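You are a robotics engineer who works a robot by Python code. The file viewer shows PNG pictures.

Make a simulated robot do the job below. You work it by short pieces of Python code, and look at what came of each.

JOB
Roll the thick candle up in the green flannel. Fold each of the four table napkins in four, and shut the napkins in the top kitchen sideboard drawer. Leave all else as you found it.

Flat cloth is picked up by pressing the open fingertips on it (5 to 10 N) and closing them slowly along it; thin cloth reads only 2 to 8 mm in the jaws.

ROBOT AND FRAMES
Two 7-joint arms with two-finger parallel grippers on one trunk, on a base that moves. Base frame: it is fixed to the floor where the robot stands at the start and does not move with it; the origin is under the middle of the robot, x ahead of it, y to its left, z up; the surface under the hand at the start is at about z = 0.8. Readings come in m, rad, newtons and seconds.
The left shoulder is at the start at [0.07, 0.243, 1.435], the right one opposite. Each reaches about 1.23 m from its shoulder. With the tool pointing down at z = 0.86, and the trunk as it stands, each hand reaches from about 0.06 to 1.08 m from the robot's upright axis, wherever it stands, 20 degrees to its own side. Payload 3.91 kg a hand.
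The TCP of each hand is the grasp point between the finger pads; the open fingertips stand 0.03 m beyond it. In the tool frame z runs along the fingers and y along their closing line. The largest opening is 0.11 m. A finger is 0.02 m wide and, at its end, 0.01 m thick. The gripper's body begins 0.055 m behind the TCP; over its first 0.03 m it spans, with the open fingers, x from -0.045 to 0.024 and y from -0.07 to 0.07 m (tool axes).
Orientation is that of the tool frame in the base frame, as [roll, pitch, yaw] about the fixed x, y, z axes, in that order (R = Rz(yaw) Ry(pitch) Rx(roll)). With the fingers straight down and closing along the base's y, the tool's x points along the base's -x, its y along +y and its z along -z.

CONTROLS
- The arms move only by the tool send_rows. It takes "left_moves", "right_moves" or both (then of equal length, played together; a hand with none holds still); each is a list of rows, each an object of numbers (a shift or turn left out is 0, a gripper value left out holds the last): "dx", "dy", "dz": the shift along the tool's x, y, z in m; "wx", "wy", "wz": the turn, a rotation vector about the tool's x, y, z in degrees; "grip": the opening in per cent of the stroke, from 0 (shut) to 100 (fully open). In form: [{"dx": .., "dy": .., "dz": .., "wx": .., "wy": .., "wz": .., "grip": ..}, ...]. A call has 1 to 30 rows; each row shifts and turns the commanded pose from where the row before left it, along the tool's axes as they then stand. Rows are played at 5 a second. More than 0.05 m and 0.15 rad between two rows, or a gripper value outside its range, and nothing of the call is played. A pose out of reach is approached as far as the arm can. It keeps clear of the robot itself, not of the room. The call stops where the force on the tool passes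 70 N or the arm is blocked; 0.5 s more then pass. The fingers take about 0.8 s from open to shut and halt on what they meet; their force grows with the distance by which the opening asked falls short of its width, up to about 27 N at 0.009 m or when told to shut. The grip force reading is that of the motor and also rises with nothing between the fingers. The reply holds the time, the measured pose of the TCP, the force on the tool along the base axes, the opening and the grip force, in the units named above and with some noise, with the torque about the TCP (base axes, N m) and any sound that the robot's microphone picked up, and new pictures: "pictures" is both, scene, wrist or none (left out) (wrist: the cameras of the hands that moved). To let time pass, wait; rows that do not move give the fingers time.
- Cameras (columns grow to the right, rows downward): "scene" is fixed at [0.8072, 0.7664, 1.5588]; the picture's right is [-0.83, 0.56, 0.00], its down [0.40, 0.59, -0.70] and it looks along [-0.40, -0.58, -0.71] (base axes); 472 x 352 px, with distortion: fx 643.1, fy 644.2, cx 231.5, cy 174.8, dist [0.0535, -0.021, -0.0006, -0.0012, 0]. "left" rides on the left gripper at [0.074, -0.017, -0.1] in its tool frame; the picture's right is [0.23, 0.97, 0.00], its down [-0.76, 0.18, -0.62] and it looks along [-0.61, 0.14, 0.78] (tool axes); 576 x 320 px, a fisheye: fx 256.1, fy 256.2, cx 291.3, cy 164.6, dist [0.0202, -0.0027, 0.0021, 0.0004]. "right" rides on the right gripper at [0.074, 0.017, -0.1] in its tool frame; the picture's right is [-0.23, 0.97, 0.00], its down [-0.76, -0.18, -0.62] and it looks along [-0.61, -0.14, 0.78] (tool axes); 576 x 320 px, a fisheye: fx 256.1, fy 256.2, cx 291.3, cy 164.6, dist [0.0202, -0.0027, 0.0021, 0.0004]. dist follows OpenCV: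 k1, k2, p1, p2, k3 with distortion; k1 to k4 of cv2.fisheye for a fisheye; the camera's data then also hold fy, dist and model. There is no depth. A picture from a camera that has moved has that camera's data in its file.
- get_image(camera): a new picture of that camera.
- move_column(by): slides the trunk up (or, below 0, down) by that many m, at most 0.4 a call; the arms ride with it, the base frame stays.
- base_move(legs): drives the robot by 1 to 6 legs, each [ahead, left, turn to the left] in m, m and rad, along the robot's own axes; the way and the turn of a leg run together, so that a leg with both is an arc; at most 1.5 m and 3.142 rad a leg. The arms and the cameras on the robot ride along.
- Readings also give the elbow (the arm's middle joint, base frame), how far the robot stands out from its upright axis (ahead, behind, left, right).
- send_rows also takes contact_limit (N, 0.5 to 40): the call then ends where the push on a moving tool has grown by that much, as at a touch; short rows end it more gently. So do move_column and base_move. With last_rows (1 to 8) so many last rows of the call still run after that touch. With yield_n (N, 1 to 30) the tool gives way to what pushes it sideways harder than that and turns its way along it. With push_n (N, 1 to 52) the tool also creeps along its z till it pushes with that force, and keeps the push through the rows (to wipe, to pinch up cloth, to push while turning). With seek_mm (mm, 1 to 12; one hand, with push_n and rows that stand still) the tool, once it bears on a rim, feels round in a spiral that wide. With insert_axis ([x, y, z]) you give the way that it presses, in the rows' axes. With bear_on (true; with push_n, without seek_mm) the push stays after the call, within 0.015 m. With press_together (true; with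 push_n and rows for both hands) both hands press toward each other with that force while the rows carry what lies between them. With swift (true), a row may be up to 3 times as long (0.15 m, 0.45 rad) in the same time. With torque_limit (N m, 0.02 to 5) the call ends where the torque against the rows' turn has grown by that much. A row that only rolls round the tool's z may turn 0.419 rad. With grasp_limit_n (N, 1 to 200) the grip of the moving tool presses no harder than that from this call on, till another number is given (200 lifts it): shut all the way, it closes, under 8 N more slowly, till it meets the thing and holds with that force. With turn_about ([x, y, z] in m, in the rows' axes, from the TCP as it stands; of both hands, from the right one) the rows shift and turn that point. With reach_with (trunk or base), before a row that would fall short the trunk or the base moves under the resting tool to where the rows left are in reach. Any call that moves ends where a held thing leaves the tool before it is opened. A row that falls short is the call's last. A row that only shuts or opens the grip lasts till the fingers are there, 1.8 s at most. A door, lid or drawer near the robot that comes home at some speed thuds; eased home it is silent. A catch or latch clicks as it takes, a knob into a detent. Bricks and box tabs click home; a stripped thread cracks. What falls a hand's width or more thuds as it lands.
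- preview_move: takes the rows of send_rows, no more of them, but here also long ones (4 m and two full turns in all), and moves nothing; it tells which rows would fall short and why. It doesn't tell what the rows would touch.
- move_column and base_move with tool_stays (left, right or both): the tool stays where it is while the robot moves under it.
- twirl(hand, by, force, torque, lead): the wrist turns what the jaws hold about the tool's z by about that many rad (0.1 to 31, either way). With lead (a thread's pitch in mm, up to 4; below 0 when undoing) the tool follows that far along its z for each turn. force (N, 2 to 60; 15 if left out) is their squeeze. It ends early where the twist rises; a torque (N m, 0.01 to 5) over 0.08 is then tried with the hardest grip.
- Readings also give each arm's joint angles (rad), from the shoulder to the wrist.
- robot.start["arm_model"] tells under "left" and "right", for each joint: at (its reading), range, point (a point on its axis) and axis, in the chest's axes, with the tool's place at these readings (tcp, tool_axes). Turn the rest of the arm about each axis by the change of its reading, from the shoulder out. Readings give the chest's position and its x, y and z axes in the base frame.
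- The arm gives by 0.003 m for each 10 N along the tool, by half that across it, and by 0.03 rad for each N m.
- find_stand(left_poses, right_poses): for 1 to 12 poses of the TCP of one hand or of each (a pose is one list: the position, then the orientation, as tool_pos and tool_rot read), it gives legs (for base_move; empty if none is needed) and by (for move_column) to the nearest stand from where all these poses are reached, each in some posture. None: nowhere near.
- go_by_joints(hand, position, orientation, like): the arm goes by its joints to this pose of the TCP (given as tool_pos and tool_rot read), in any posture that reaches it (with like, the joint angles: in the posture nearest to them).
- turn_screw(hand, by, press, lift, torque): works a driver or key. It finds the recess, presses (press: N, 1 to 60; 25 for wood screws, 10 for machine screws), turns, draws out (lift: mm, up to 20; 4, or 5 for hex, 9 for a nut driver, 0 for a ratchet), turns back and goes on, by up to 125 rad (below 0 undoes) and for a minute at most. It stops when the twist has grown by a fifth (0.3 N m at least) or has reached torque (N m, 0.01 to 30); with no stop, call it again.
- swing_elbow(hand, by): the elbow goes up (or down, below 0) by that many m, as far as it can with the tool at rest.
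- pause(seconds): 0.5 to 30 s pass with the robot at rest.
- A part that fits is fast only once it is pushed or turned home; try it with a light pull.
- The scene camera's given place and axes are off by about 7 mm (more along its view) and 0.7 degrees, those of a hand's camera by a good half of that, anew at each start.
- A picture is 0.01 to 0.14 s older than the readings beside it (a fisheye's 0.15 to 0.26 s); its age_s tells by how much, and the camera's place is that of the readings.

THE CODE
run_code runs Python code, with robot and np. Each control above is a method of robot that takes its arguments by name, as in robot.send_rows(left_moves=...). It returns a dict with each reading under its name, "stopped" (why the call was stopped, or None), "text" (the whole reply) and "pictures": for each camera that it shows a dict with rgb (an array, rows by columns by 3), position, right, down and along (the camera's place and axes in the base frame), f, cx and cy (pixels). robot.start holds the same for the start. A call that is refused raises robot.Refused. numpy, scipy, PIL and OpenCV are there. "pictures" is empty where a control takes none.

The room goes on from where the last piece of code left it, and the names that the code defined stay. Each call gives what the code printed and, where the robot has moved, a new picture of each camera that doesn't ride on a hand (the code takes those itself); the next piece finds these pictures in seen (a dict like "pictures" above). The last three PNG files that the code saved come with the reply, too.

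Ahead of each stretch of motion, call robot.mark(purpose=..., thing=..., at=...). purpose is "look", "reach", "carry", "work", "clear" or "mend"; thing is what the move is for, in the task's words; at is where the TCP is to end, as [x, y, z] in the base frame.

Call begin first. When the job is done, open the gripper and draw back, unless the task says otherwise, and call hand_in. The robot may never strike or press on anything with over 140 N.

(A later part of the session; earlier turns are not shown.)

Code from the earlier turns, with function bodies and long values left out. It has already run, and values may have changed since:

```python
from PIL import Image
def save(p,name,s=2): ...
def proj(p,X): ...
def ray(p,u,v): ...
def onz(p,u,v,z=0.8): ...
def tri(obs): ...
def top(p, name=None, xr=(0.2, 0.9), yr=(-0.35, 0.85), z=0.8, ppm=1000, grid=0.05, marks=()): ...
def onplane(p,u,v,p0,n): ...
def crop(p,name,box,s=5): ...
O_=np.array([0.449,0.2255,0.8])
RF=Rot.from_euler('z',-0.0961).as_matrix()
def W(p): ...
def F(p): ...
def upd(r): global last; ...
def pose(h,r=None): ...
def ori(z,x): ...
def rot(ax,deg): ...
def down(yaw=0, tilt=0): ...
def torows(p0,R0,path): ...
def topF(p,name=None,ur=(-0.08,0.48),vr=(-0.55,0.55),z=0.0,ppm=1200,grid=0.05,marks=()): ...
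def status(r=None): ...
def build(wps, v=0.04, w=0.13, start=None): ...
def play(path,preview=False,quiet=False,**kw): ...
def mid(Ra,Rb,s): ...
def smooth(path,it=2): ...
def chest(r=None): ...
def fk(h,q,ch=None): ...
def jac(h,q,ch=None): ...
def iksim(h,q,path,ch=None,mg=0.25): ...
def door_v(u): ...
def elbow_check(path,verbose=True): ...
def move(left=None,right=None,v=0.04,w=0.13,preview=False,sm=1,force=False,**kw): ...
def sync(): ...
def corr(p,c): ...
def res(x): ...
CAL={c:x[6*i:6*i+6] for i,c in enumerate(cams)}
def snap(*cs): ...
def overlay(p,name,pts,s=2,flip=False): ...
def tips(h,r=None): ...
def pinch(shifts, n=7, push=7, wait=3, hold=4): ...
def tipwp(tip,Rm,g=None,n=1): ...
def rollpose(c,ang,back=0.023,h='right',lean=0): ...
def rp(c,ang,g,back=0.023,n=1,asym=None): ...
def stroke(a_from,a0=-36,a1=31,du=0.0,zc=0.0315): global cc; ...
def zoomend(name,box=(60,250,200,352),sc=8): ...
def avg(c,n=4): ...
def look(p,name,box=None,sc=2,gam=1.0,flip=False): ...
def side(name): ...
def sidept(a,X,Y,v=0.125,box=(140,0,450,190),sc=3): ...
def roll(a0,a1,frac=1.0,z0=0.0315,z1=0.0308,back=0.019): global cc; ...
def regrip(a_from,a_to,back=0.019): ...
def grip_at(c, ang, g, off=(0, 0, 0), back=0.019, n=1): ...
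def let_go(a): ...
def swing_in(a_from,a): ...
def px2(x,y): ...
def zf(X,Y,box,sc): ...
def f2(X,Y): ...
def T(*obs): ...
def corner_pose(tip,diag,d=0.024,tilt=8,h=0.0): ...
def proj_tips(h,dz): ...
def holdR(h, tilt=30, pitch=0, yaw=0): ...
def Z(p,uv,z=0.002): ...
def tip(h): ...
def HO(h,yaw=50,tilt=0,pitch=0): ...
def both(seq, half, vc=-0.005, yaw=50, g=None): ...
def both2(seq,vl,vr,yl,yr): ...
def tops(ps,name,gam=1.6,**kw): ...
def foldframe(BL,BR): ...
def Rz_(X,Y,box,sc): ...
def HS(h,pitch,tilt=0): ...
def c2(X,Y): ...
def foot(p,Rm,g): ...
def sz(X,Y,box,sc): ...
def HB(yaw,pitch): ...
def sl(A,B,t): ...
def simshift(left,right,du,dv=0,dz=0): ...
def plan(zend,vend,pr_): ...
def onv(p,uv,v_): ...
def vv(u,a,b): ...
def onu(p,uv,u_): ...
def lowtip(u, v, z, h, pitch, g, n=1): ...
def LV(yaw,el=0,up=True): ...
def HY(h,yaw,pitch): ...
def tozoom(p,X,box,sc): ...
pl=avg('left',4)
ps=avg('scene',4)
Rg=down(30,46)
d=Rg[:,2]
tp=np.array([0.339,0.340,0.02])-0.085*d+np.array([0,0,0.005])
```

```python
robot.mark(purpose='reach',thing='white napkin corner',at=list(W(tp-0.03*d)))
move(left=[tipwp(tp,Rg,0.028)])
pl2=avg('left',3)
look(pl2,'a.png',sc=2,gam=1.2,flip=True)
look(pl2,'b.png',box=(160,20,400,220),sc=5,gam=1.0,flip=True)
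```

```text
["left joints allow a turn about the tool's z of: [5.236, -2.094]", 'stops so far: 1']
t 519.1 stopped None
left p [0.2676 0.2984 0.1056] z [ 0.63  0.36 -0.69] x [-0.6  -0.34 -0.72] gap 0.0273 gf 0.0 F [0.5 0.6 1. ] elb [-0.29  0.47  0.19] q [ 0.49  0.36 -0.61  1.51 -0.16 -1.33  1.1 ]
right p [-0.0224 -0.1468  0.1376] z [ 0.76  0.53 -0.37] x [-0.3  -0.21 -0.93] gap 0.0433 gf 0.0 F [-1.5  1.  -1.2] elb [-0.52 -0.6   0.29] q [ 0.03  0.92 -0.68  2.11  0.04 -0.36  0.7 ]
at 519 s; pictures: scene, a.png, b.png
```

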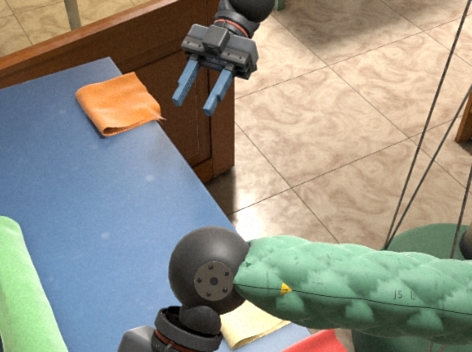

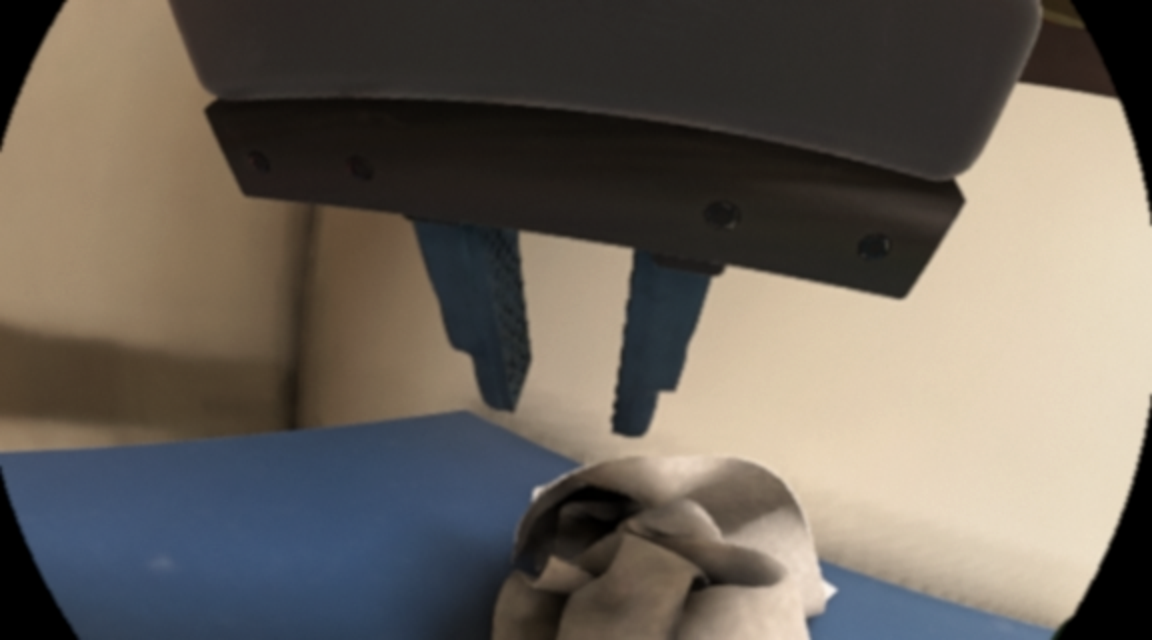

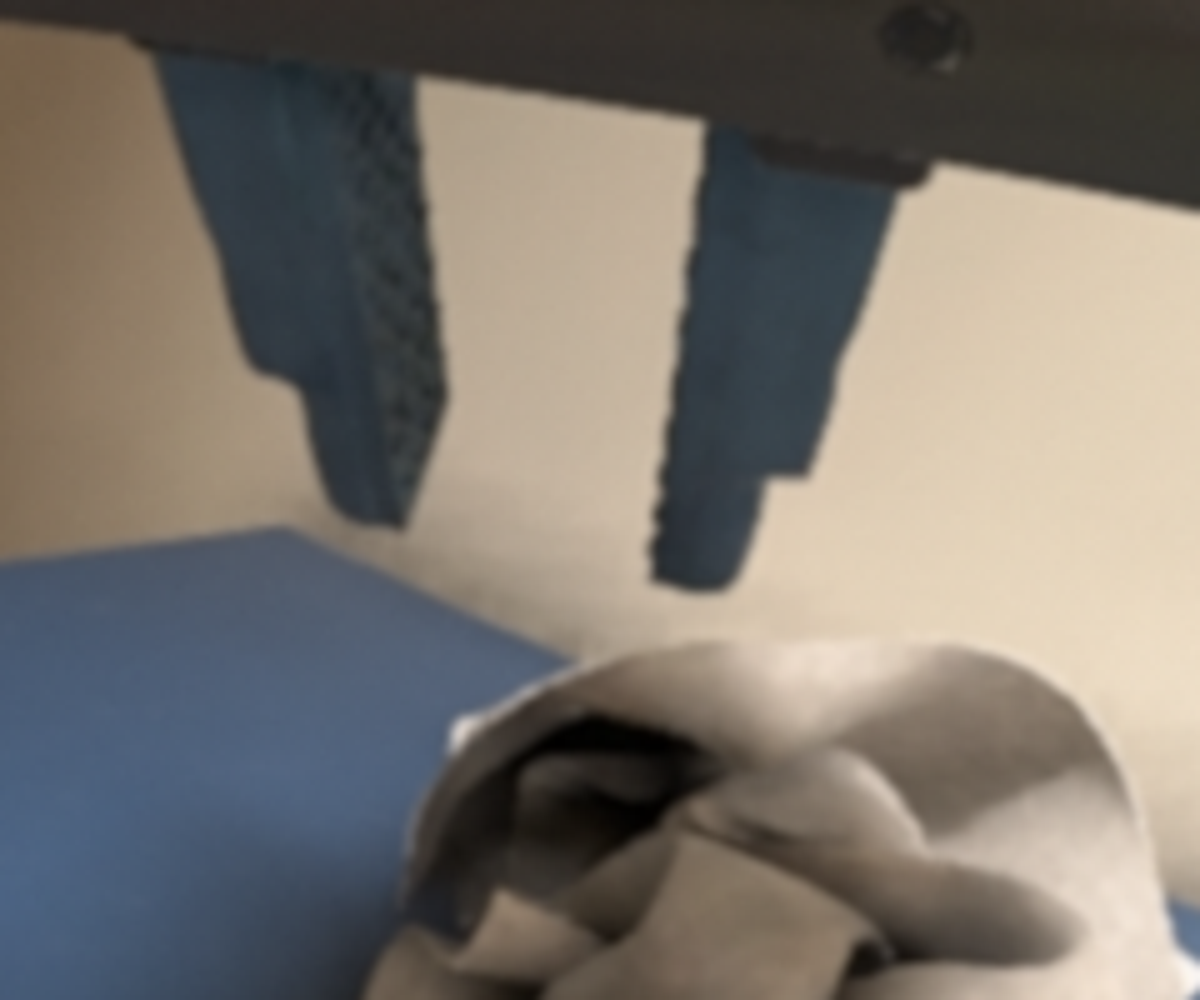

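```python
def ray(p,uv):
    o=F(p['position']);q=Z(p,uv,o[2]-0.1);d_=q-o;d_/=np.linalg.norm(d_)
    return o,d_
def curve3(p1,c1,p2,c2):
    c2=np.array(c2,float);tt=np.linspace(0,len(c2)-1,400);C=np.stack([np.interp(tt,range(len(c2)),c2[:,k]) for k in(0,1)],1)
    out=[]
    for uv in c1:
        o,d_=ray(p1,uv);s=np.linspace(0.03,0.45,600);P=o+s[:,None]*d_
        U=proj(p2,P@RF.T+O_)
        D=np.linalg.norm(U[:,None]-C[None],axis=2).min(1)
        idx=[i for i in range(1,599) if D[i]<=D[i-1] and D[i]<D[i+1] and D[i]<3]
        print(np.round(uv,1),[ (P[i].round(4).tolist(),round(float(D[i]),1)) for i in idx])
b1=(210,25,380,160);b2=(160,20,400,220)
c1=[zf(*x,b1,7) for x in [(288,503),(305,470),(320,440),(340,402),(360,370),(385,340),(420,315),(480,302),(560,280),(640,220),(690,160),(760,105),(830,105)]]
c2=[zf(*x,b2,5) for x in [(395,990),(400,915),(412,830),(450,770),(520,700),(600,665),(720,642),(850,642),(960,642),(1060,690),(1130,790),(1160,900)]]
curve3(pl,c1,pl2,c2)
print(Z(pl,zf(145,265,b1,7)), tozoom(pl2,Z(pl,zf(145,265,b1,7)),b2,5), tozoom(pl2,Z(pl,zf(288,503,b1,7)),b2,5))
T((pl,zf(620,432,b1,7)),(pl2,zf(683,835,b2,5)))
T((pl,zf(497,545,b1,7)),(pl2,zf(497,890,b2,5)))
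T((pl,zf(145,265,b1,7)),(pl2,zf(455,725,b2,5)))
```

```text
Traceback (most recent call last):
  File "code193", line 8, in curve3
    o,d_=ray(p1,uv);s=np.linspace(0.03,0.45,600);P=o+s[:,None]*d_
         ~~~^^^^^^^
  File "code193", line 2, in ray
    o=F(p['position']);q=Z(p,uv,o[2]-0.1);d_=q-o;d_/=np.linalg.norm(d_)
                         ~^^^^^^^^^^^^^^^
  File "code54", line 2, in Z
    def Z(p,uv,z=0.002): return F(onz(p,uv[0],uv[1],0.8+z))
                                  ~~~^^^^^^^^^^^^^^^^^^^^^
  File "code2", line 33, in onz
    d=ray(p,u,v); return p['position']+d*(z-p['position'][2])/d[2]
TypeError: ray() takes 2 positional arguments but 3 were given
at 519 s; pictures: none, as the robot has not moved
```

```python
import linecache
src=''.join(linecache.getlines('code2'))
i0=src.index('def '+'ray');i1=src.index('def onz');exec(src[i0:i1])
def rayF(p,uv): return F(p['position']),RF.T@ray(p,*uv)
def curve3(p1,c1,p2,c2):
    c2=np.array(c2,float);tt=np.linspace(0,len(c2)-1,400);C=np.stack([np.interp(tt,range(len(c2)),c2[:,k]) for k in(0,1)],1)
    for uv in c1:
        o,d_=rayF(p1,uv);s=np.linspace(0.03,0.45,600);P=o+s[:,None]*d_
        U=proj(p2,P@RF.T+O_)
        D=np.linalg.norm(U[:,None]-C[None],axis=2).min(1)
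        idx=[i for i in range(1,599) if D[i]<=D[i-1] and D[i]<D[i+1] and D[i]<3]
        print(np.round(uv,1),[ (P[i].round(4).tolist(),round(float(D[i]),1)) for i in idx])
curve3(pl,c1,pl2,c2)
print(Z(pl,zf(145,265,b1,7)), tozoom(pl2,Z(pl,zf(145,265,b1,7)),b2,5), tozoom(pl2,Z(pl,zf(288,503,b1,7)),b2,5))
T((pl,zf(620,432,b1,7)),(pl2,zf(683,835,b2,5)))
T((pl,zf(497,545,b1,7)),(pl2,zf(497,890,b2,5)))
T((pl,zf(145,265,b1,7)),(pl2,zf(455,725,b2,5)))
```

```text
[338.3  87.6] [([0.3049, 0.3342, 0.0098], 0.1)]
[335.9  92.3] [([0.3007, 0.3297, 0.0251], 0.1)]
[333.7  96.6] [([0.3014, 0.327, 0.0322], 0.2)]
[330.9 102. ] [([0.3034, 0.3238, 0.0394], 0.3)]
[328.  106.6] [([0.3048, 0.3207, 0.0455], 0.2)]
[324.4 110.9] [([0.3068, 0.317, 0.0503], 0.2)]
[319.4 114.4] [([0.3083, 0.312, 0.0547], 0.3)]
[310.9 116.3] [([0.3058, 0.3032, 0.0611], 0.3)]
[299.4 119.4] [([0.3049, 0.2922, 0.0675], 0.3)]
[288. 128.] [([0.3146, 0.2814, 0.0702], 0.3)]
[280.9 136.6] [([0.3281, 0.2741, 0.0694], 0.1)]
[270.9 144.4] [([0.3452, 0.2627, 0.0655], 0.2)]
[260.9 144.4] [([0.3574, 0.2494, 0.0552], 0.3), ([0.3584, 0.2492, 0.0542], 0.0), ([0.3595, 0.249, 0.0533], 0.3)]
[0.3613 0.3702 0.002 ] (np.float64(467.0746225377037), np.float64(745.9117161527873)) (np.float64(416.07664313384373), np.float64(902.013767677694))
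[0.2942 0.2827 0.048 ] [[np.float64(-0.0), np.float64(0.1)], [np.float64(0.1), np.float64(-0.0)]]
[0.2815 0.2993 0.0363] [[np.float64(0.1), np.float64(-0.2)], [np.float64(-0.3), np.float64(0.1)]]
[0.3535 0.3677 0.0104] [[np.float64(0.1), np.float64(-0.2)], [np.float64(-0.3), np.float64(0.1)]]
at 519 s; pictures: none, as the robot has not moved
```

```python
c0=np.array([0.31,0.336,0]);B_=np.array([0.81,0.587,0]);N_=np.array([-0.587,0.81,0])
Rg=down(33,47)
def fp(b,z,l=-0.003): return c0+b*B_+l*N_+np.array([0,0,z])
robot.mark(purpose='reach',thing='white napkin corner',at=list(W(fp(0.02,0.016)-0.03*Rg[:,2])))
move(left=[tipwp(fp(-0.024,0.046),Rg,0.027,2),tipwp(fp(-0.004,0.029),Rg,0.027,2),tipwp(fp(0.019,0.0155),Rg,0.027,3)])
pl3=avg('left',3)
look(pl3,'a.png',sc=2,gam=1.0,flip=True)
look(pl3,'b.png',box=(180,20,420,220),sc=5,gam=0.8,flip=True)
```

```text
["left joints allow a turn about the tool's z of: [5.236, -2.269]", 'stops so far: 1']
t 520.9 stopped None
left p [0.3089 0.3333 0.0355] z [ 0.61  0.4  -0.68] x [-0.57 -0.37 -0.73] gap 0.0273 gf 0.1 F [0.8 0.8 0.9] elb [-0.27  0.45  0.2 ] q [ 0.52  0.32 -0.61  1.27 -0.2  -1.17  1.17]
right p [-0.0223 -0.1471  0.1375] z [ 0.76  0.53 -0.37] x [-0.31 -0.21 -0.93] gap 0.0433 gf 0.1 F [-1.4  0.9 -1.1] elb [-0.52 -0.6   0.29] q [ 0.03  0.92 -0.68  2.11  0.04 -0.36  0.7 ]
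at 521 s; pictures: scene, a.png, b.png
```

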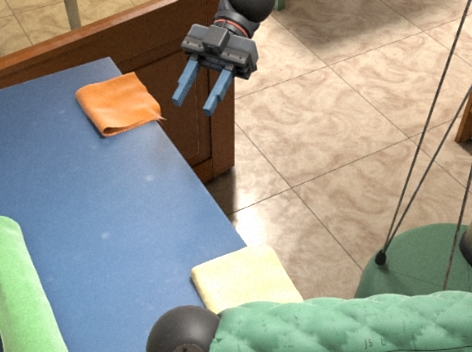

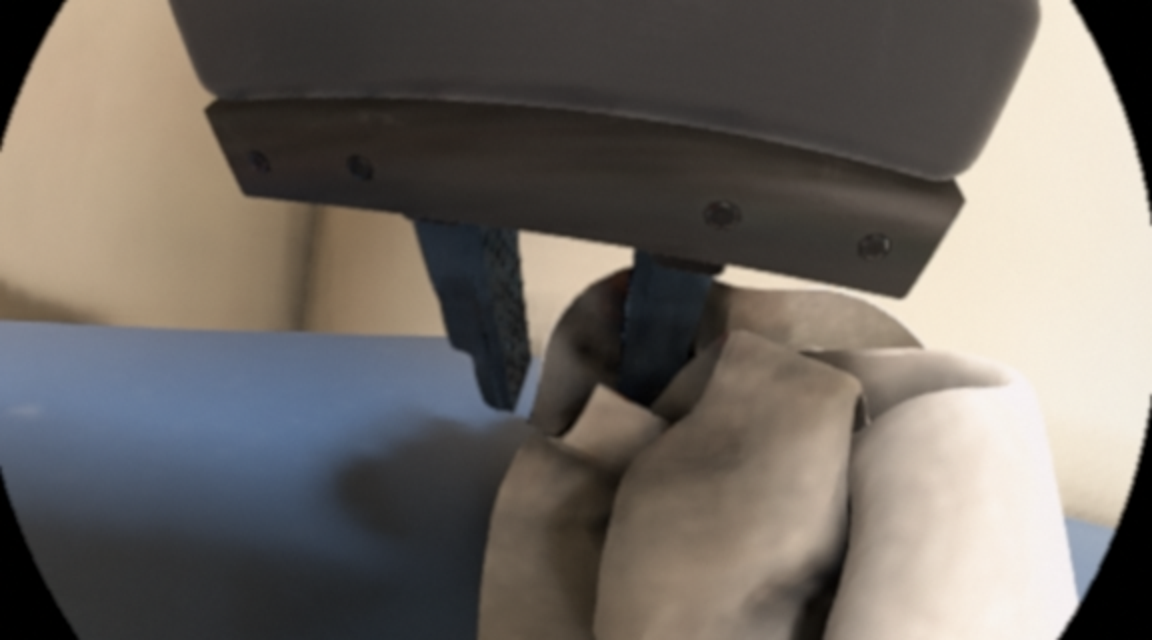

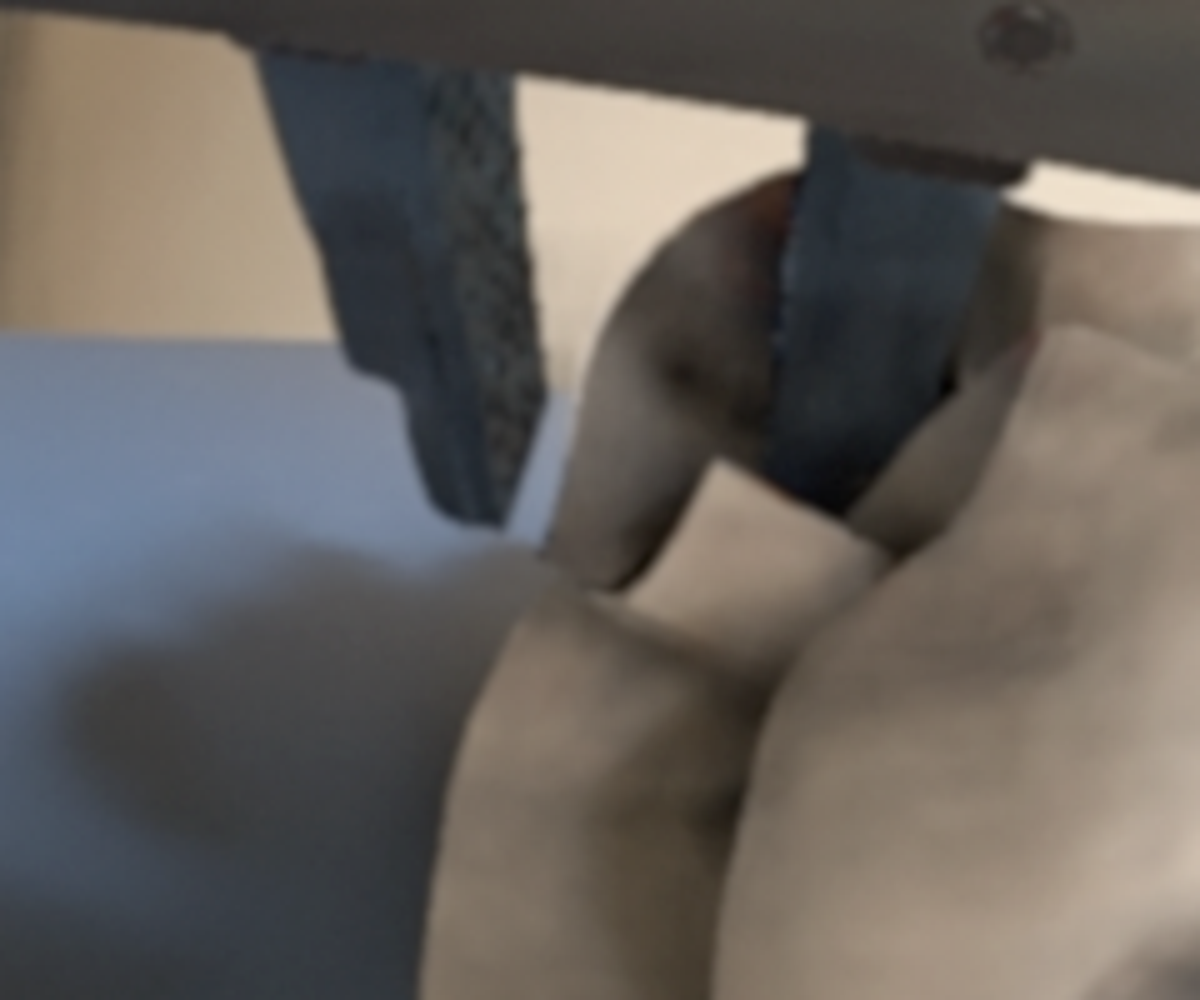

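```python
status()
robot.mark(purpose='reach',thing='white napkin corner',at=list(W(fp(0.019,0.018)-0.03*Rg[:,2])))
move(left=[tipwp(fp(0.019,0.017,-0.003),Rg,0.014,2),tipwp(fp(0.019,0.018,-0.003),Rg,0.0,3),tipwp(fp(0.019,0.018,-0.003),Rg,0.0,2)])
pl3=avg('left',3)
look(pl3,'b.png',box=(180,20,420,220),sc=5,gam=0.8,flip=True)
```

```text
t 520.9 stopped None
left p [0.3089 0.3333 0.0355] z [ 0.61  0.4  -0.68] x [-0.57 -0.37 -0.73] gap 0.0273 gf 0.1 F [0.8 0.8 0.9] elb [-0.27  0.45  0.2 ] q [ 0.52  0.32 -0.61  1.27 -0.2  -1.17  1.17]
right p [-0.0223 -0.1471  0.1375] z [ 0.76  0.53 -0.37] x [-0.31 -0.21 -0.93] gap 0.0433 gf 0.1 F [-1.4  0.9 -1.1] elb [-0.52 -0.6   0.29] q [ 0.03  0.92 -0.68  2.11  0.04 -0.36  0.7 ]
   ["left joints allow a turn about the tool's z of: [5.236, -2.269]", 'stops so far: 1']
t 523.4 stopped None
left p [0.309  0.3323 0.0385] z [ 0.61  0.4  -0.68] x [-0.57 -0.37 -0.73] gap 0.0018 gf 27.0 F [0.6 0.7 0.8] elb [-0.27  0.45  0.2 ] q [ 0.53  0.32 -0.61  1.28 -0.2  -1.18  1.17]
right p [-0.0224 -0.147   0.1375] z [ 0.76  0.53 -0.37] x [-0.31 -0.21 -0.93] gap 0.0433 gf 0.0 F [-1.4  0.9 -1.1] elb [-0.52 -0.6   0.29] q [ 0.03  0.92 -0.68  2.11  0.04 -0.36  0.7 ]
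at 523 s; pictures: scene, b.png
```

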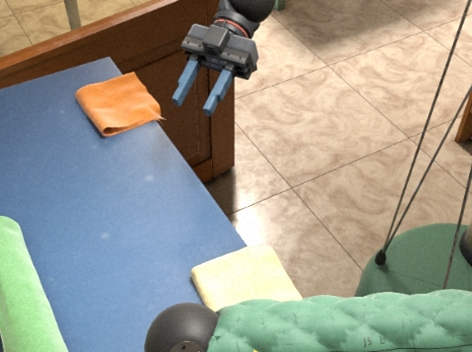

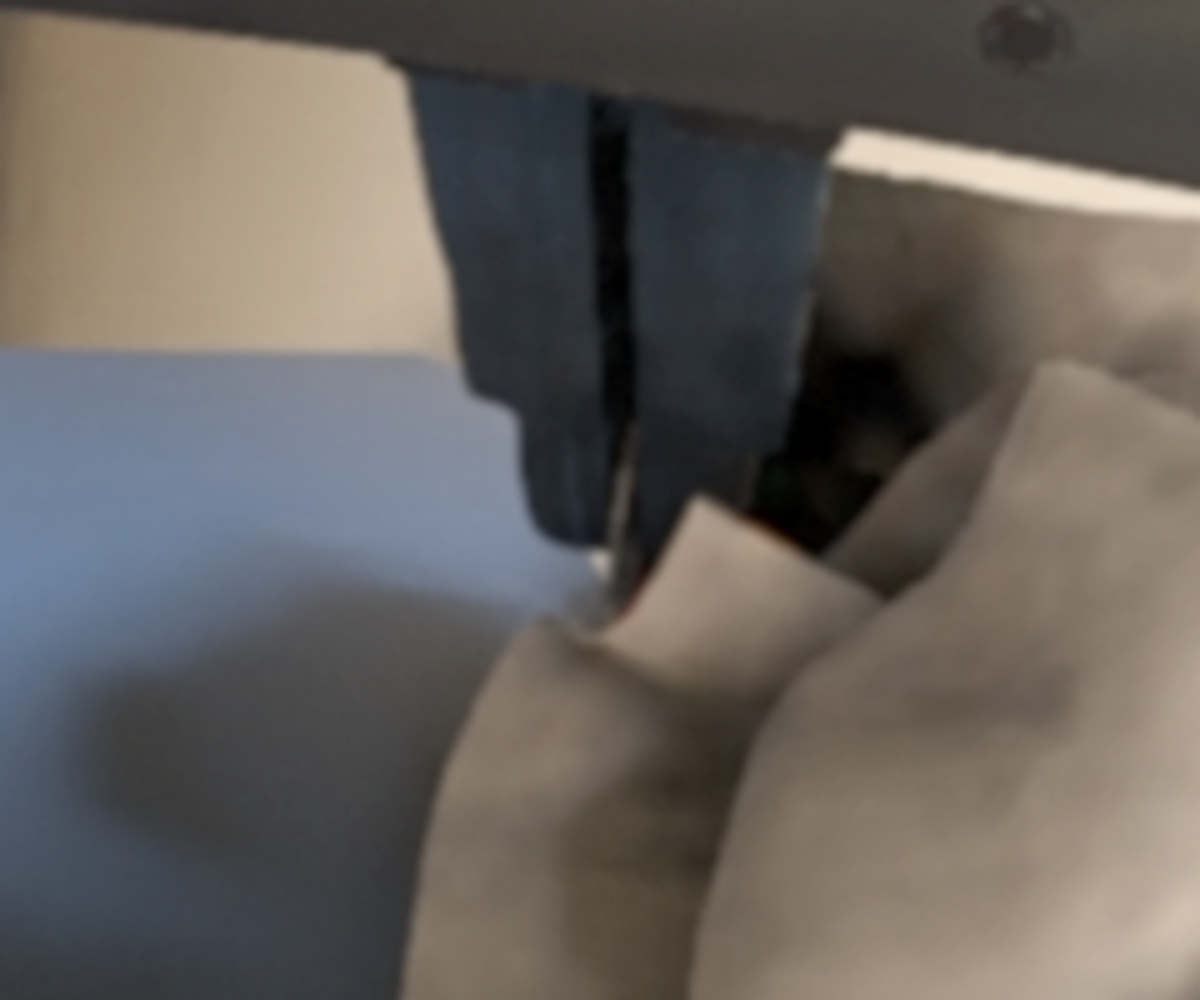

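```python
wl=[tipwp((0.322,0.335,0.08),down(25,35),0),tipwp((0.30,0.31,0.22),down(0,12),0),tipwp((0.26,0.27,0.36),down(-30,-5),0),tipwp((0.20,0.17,0.40),down(-60,-15),0),tipwp((0.13,0.02,0.39),down(-80,-22),0)]
move(left=wl,preview=True)
```

```text
left elbow clearance 0.27 at [-0.11  0.58  0.53] end [-0.03  0.4   0.69] minz 0.21 q_end [ 1.68  0.26 -1.79  1.56  1.64 -1.76 -0.12] least margin j6 0.24
22 rows: every row is in reach
at 523 s; pictures: scene
```

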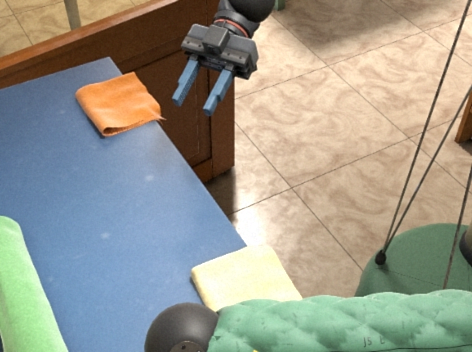

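```python
print(F(ps['position']))
robot.mark(purpose='carry',thing='white napkin',at=list(W(wl[-1][0])))
move(left=wl,v=0.035)
pr=avg('right',2);ps=avg('scene',2);pl=avg('left',2)
look(pr,'a.png',sc=2,gam=1.0,flip=True);look(pl,'b.png',sc=2,gam=1.0,flip=True);look(ps,'c.png',sc=2)
```

```text
[0.3085 0.5751 0.7589]
   ["left joints allow a turn about the tool's z of: [2.793, -3.142]", 'stops so far: 1']
t 528.4 stopped None
left p [0.1316 0.0106 0.4188] z [-0.07  0.37 -0.93] x [-0.17  0.91  0.37] gap 0.0018 gf 27.0 F [0.1 0.  0.6] elb [-0.03  0.41  0.69] q [ 1.69  0.26 -1.78  1.59  1.64 -1.76 -0.09]
right p [-0.0222 -0.1464  0.138 ] z [ 0.76  0.53 -0.37] x [-0.31 -0.21 -0.93] gap 0.0433 gf 0.1 F [-1.   1.2 -1. ] elb [-0.52 -0.6   0.29] q [ 0.03  0.92 -0.68  2.12  0.04 -0.36  0.7 ]
at 531 s; pictures: scene, a.png, b.png, c.png
```

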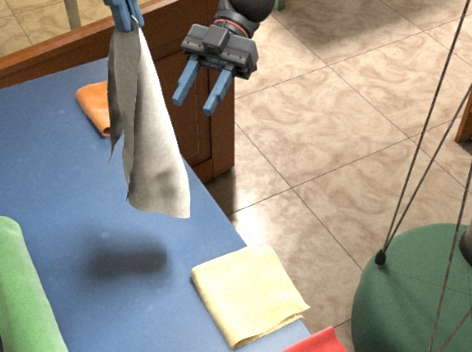

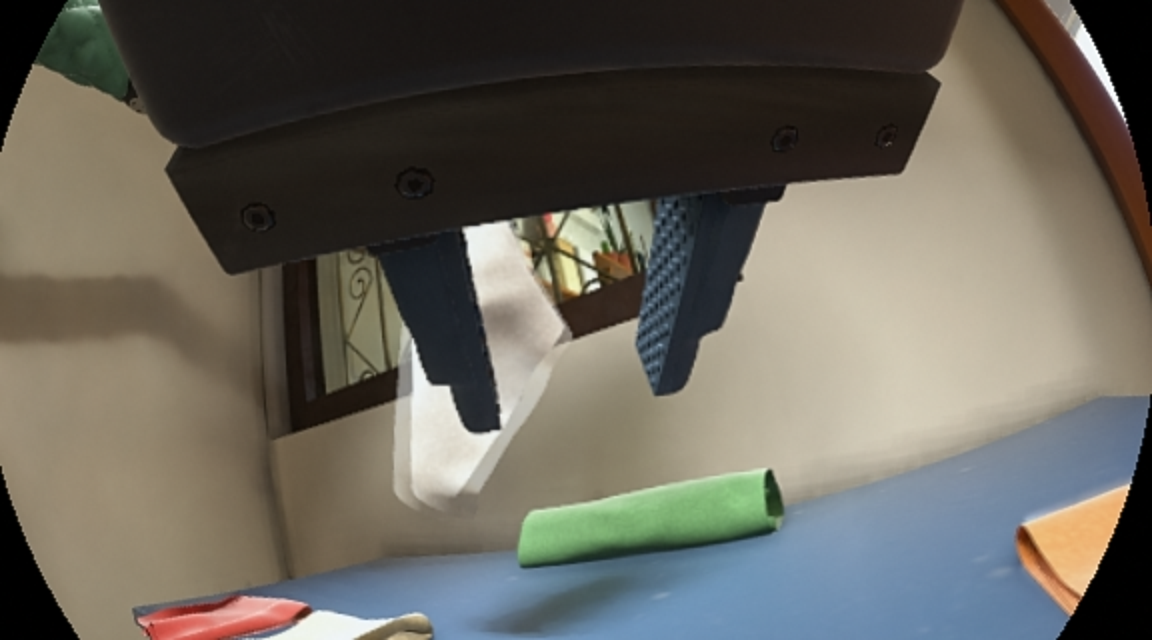

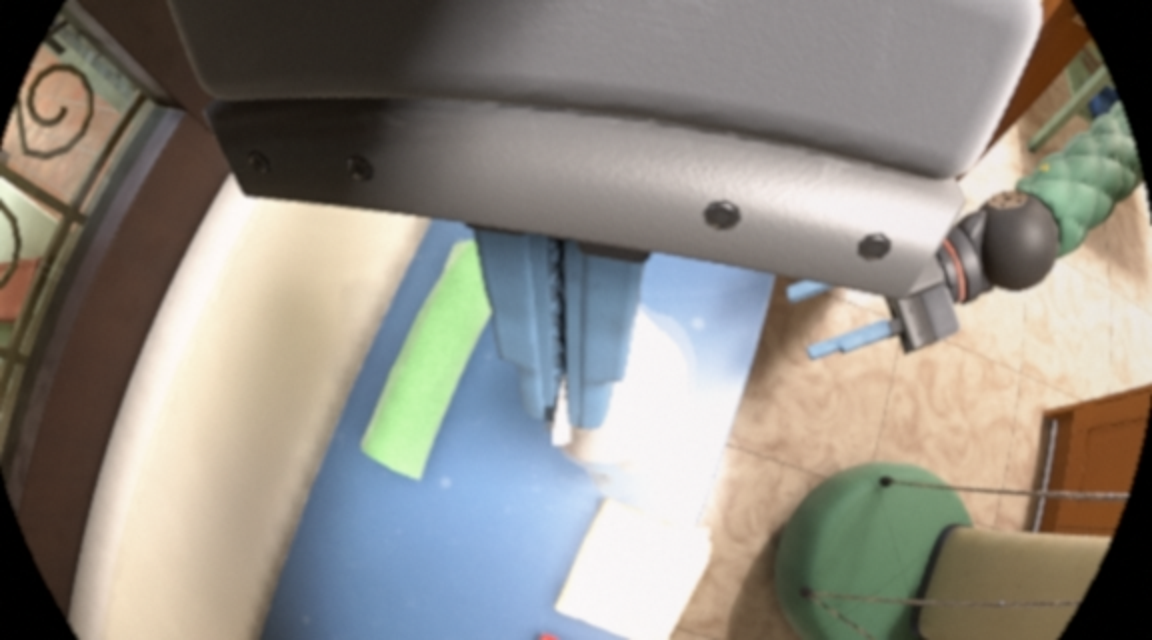

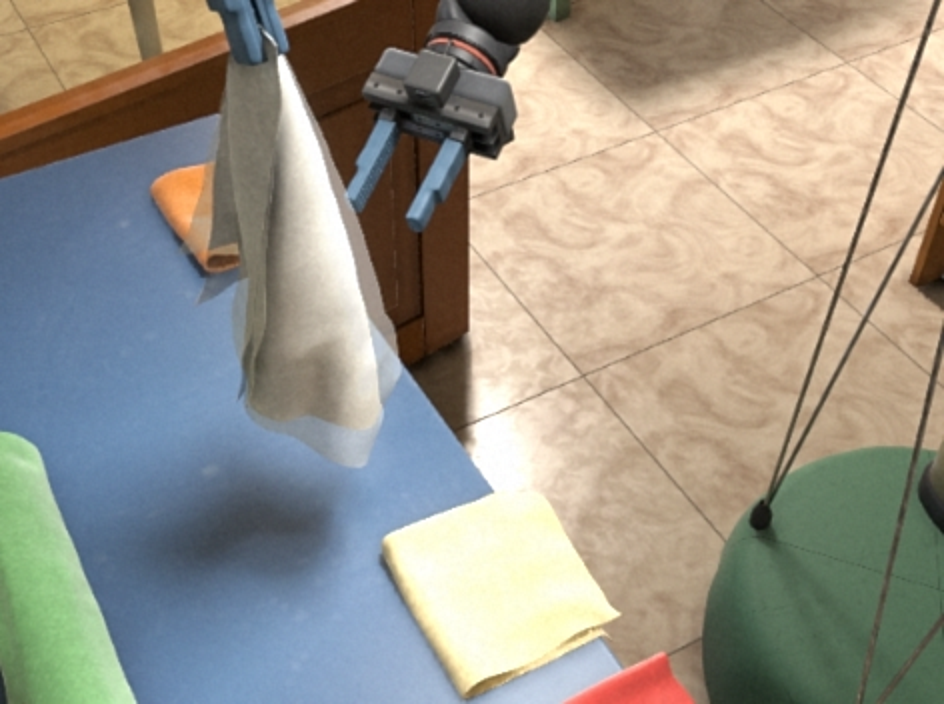

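```python
upd(robot.pause(seconds=4))
pr,ps=snap('right','scene')
look(pr,'a.png',box=(260,40,420,220),sc=5,gam=1.3,flip=True);look(ps,'b.png',box=(70,0,230,240),sc=4)
pr2,ps2=snap('right','scene');look(ps2,'c.png',box=(70,0,230,240),sc=4)
```

```text
at 539 s; pictures: scene, a.png, b.png, c.png
```

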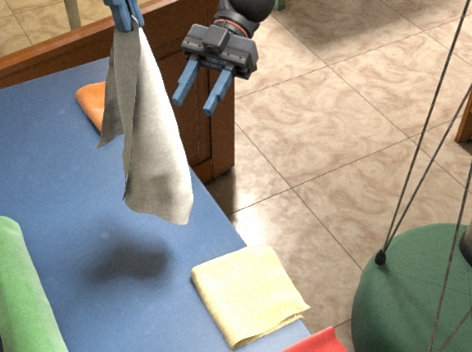

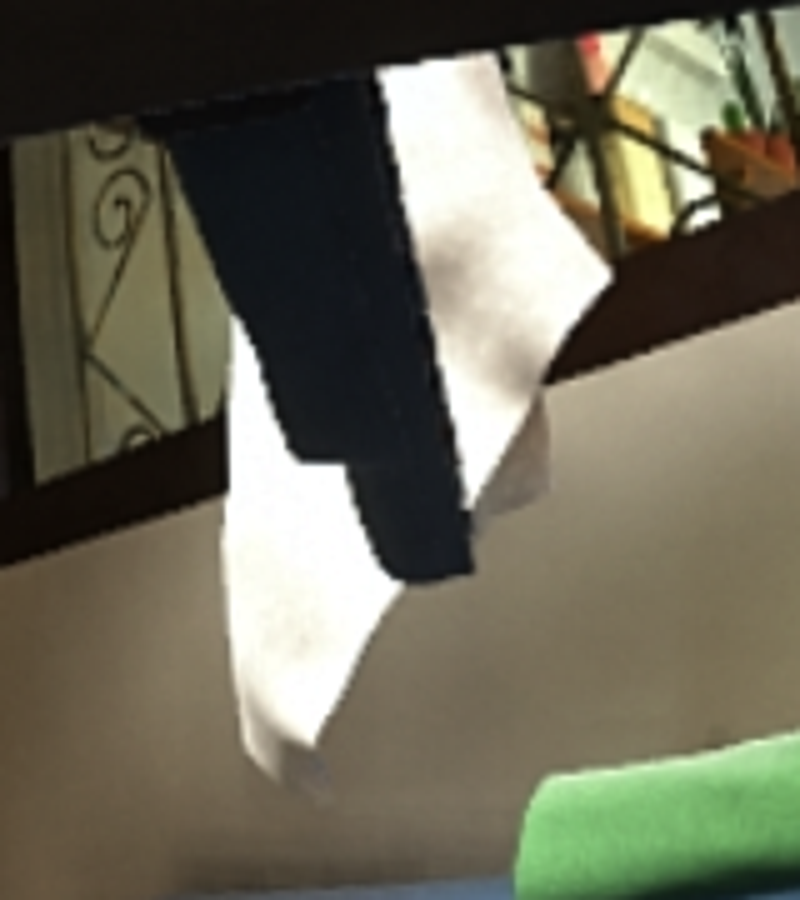

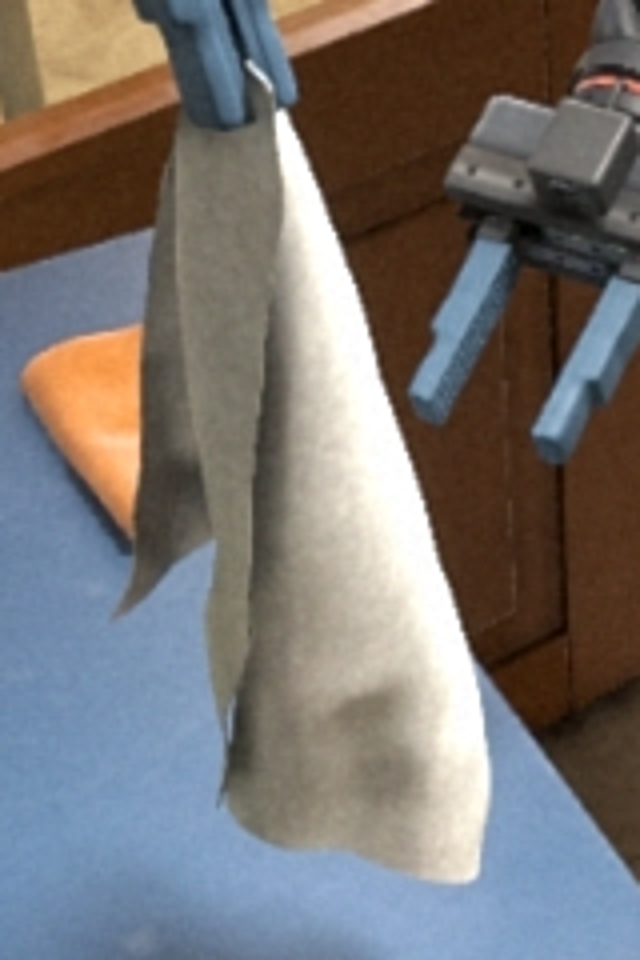

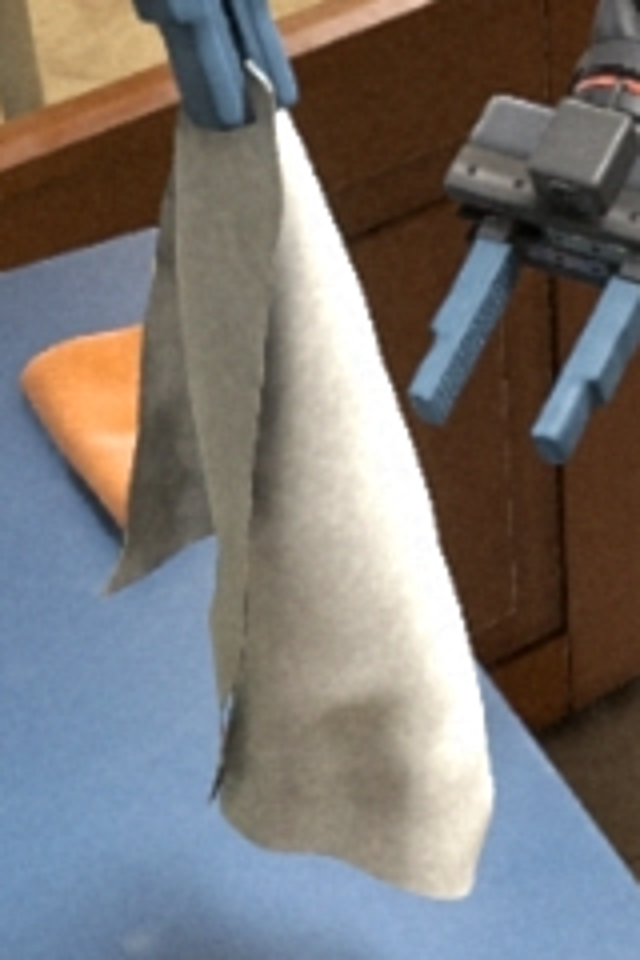

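```python
bs=(70,0,230,240);br=(260,40,420,220)
A=T((ps,sz(113,615,bs,4)),(pr,zf(612,275,br,5)))
A2=T((ps2,sz(105,595,bs,4)),(pr,zf(612,275,br,5)))
curve3(ps,[sz(*x,bs,4) for x in [(140,588),(170,562),(210,543)]],pr,[zf(*x,br,5) for x in [(612,275),(570,330),(540,385),(470,510)]])
curve3(ps,[sz(*x,bs,4) for x in [(133,550),(138,480),(142,380)]],pr,[zf(*x,br,5) for x in [(612,275),(580,232),(540,180),(505,70)]])
print(tip('left'),F(pr['position']))
```

```text
[ 0.1807 -0.0347  0.2046] [[np.float64(-3.4), np.float64(-6.6)], [np.float64(3.2), np.float64(-5.7)]]
[ 0.1803 -0.0375  0.2067] [[np.float64(-2.2), np.float64(-4.2)], [np.float64(2.0), np.float64(-3.7)]]
[104.6 146.6] []
[112.1 140.1] []
[122.1 135.4] []
[102.9 137.1] []
[104.1 119.6] []
[105.1  94.6] []
[0.1297 0.0202 0.3913] [-0.129  -0.2014  0.1066]
at 539 s; pictures: none, as the robot has not moved
```

```python
import time
upd(robot.pause(seconds=4))
L=[snap('right','scene') for _ in range(4)]
ims=[np.array(Image.fromarray(x[0]['rgb']).crop(br).rotate(180).resize((320,360),Image.BICUBIC)) for x in L]
ims2=[np.array(Image.fromarray(x[1]['rgb']).crop((70,60,230,240)).resize((320,360),Image.BICUBIC)) for x in L]
Image.fromarray(np.vstack([np.hstack(ims),np.hstack(ims2)])).save('c.png')
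pr=dict(L[0][0]);pr['rgb']=np.mean([x[0]['rgb'] for x in L],0).astype(np.uint8)
ps=dict(L[0][1]);ps['rgb']=np.mean([x[1]['rgb'] for x in L],0).astype(np.uint8)
look(pr,'a.png',box=br,sc=5,gam=1.3,flip=True);look(ps,'b.png',box=bs,sc=4)
```

```text
at 543 s; pictures: scene, c.png, a.png, b.png
```

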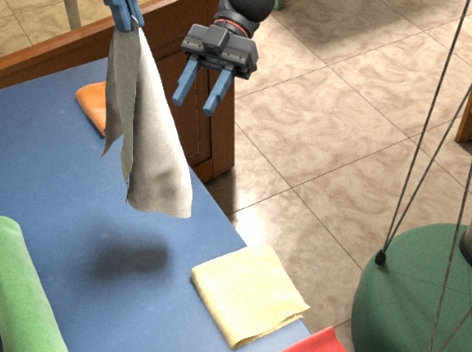

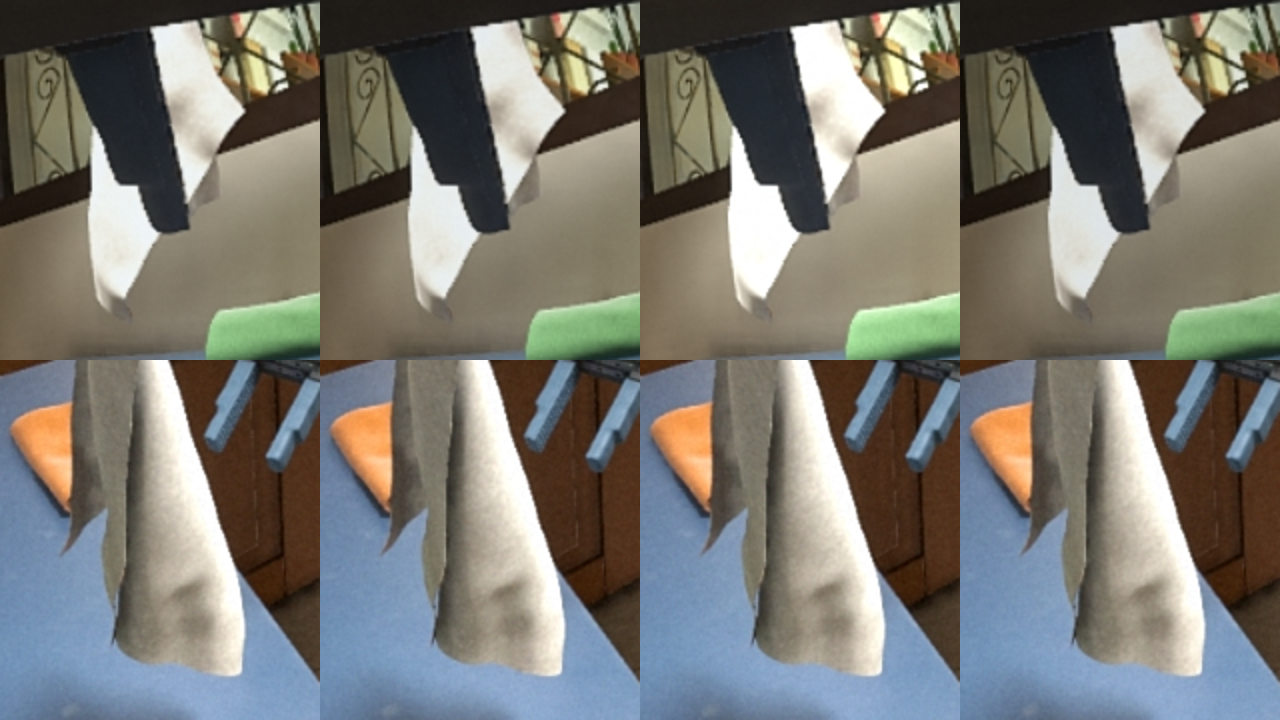

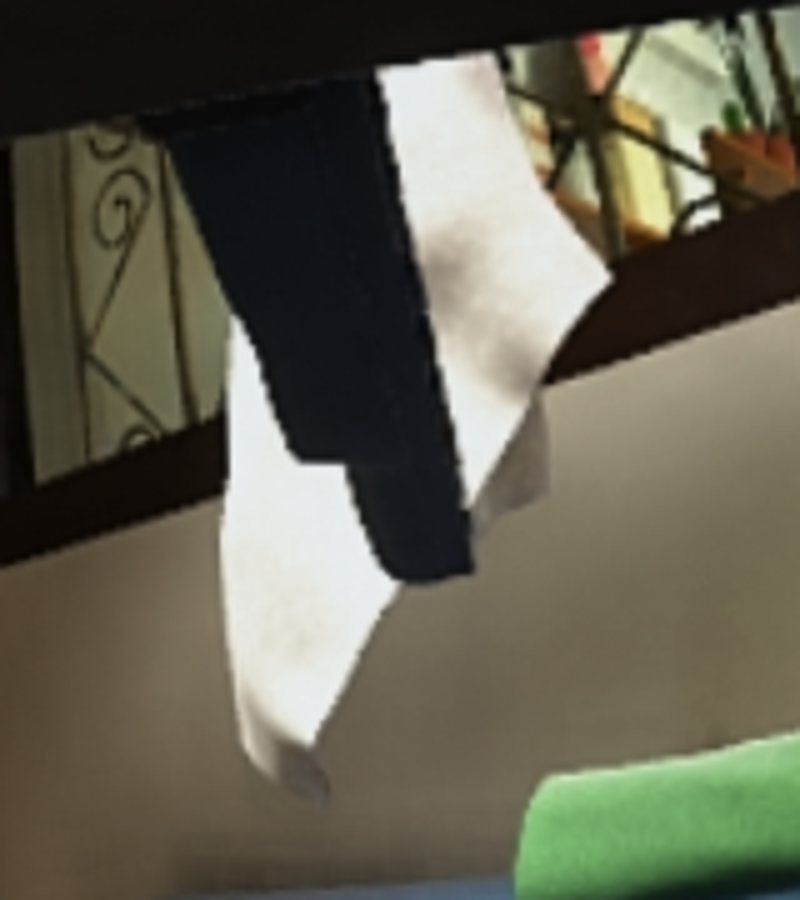

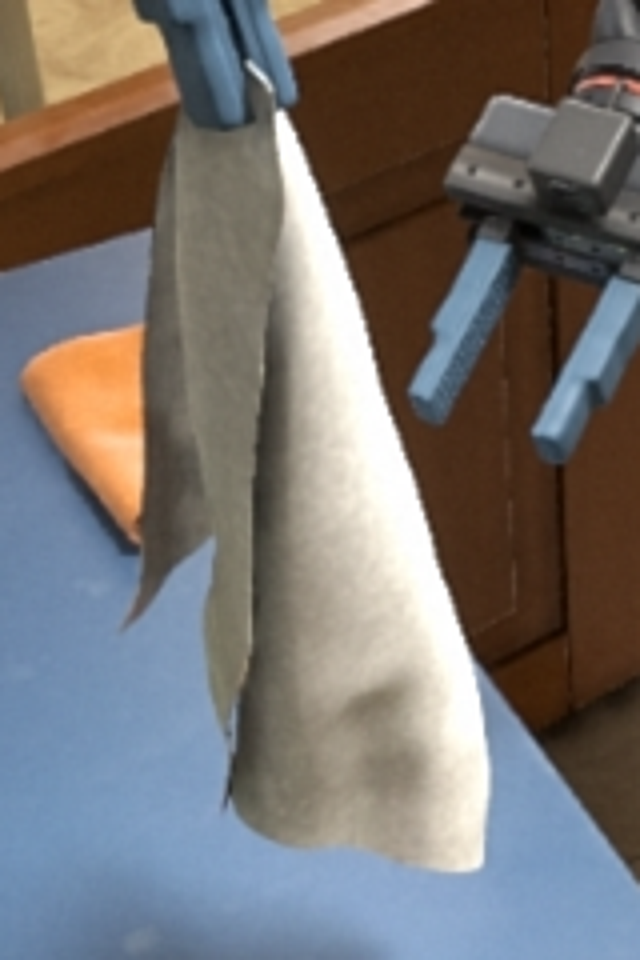

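```python
A=T((ps,sz(122,632,bs,4)),(pr,zf(612,277,br,5)))
Bc=T((ps,sz(223,810,bs,4)),(pr,zf(548,497,br,5)))
curve3(ps,[sz(*x,bs,4) for x in [(145,600),(172,567),(210,540)]],pr,[zf(*x,br,5) for x in [(612,277),(570,330),(540,385),(470,510),(400,590)]])
curve3(ps,[sz(*x,bs,4) for x in [(137,590),(141,520),(143,400)]],pr,[zf(*x,br,5) for x in [(612,277),(580,232),(540,180),(505,70)]])
print(tozoom(pr,A,br,5))
print(CAL)
overlay(ps,'a.png',tips('left')+tips('right'),s=3)
overlay(pr,'b.png',tips('right')+[np.array([0.428,v_,0]) for v_ in np.arange(-0.5,0.51,0.1)],s=2,flip=True)
```

```text
[ 0.1803 -0.0326  0.2022] [[np.float64(-4.5), np.float64(-8.5)], [np.float64(4.2), np.float64(-7.3)]]
[0.1721 0.0021 0.1466] [[np.float64(-7.5), np.float64(-7.8)], [np.float64(6.7), np.float64(-7.2)]]
[105.9 149.6] []
[112.6 141.4] []
[122.1 134.6] []
[103.9 147.1] []
[104.9 129.6] []
[105.4  99.6] []
(np.float64(591.0121253504731), np.float64(313.7149115925322))
{'left': array([-0.0007,  0.0061, -0.0036, -0.0019, -0.0007,  0.0021]), 'right': array([-0.0005, -0.0001,  0.0002, -0.009 , -0.0048, -0.0016]), 'scene': array([-0.0023,  0.0027, -0.0028, -0.0018, -0.0101,  0.0057])}
at 543 s; pictures: a.png, b.png
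```

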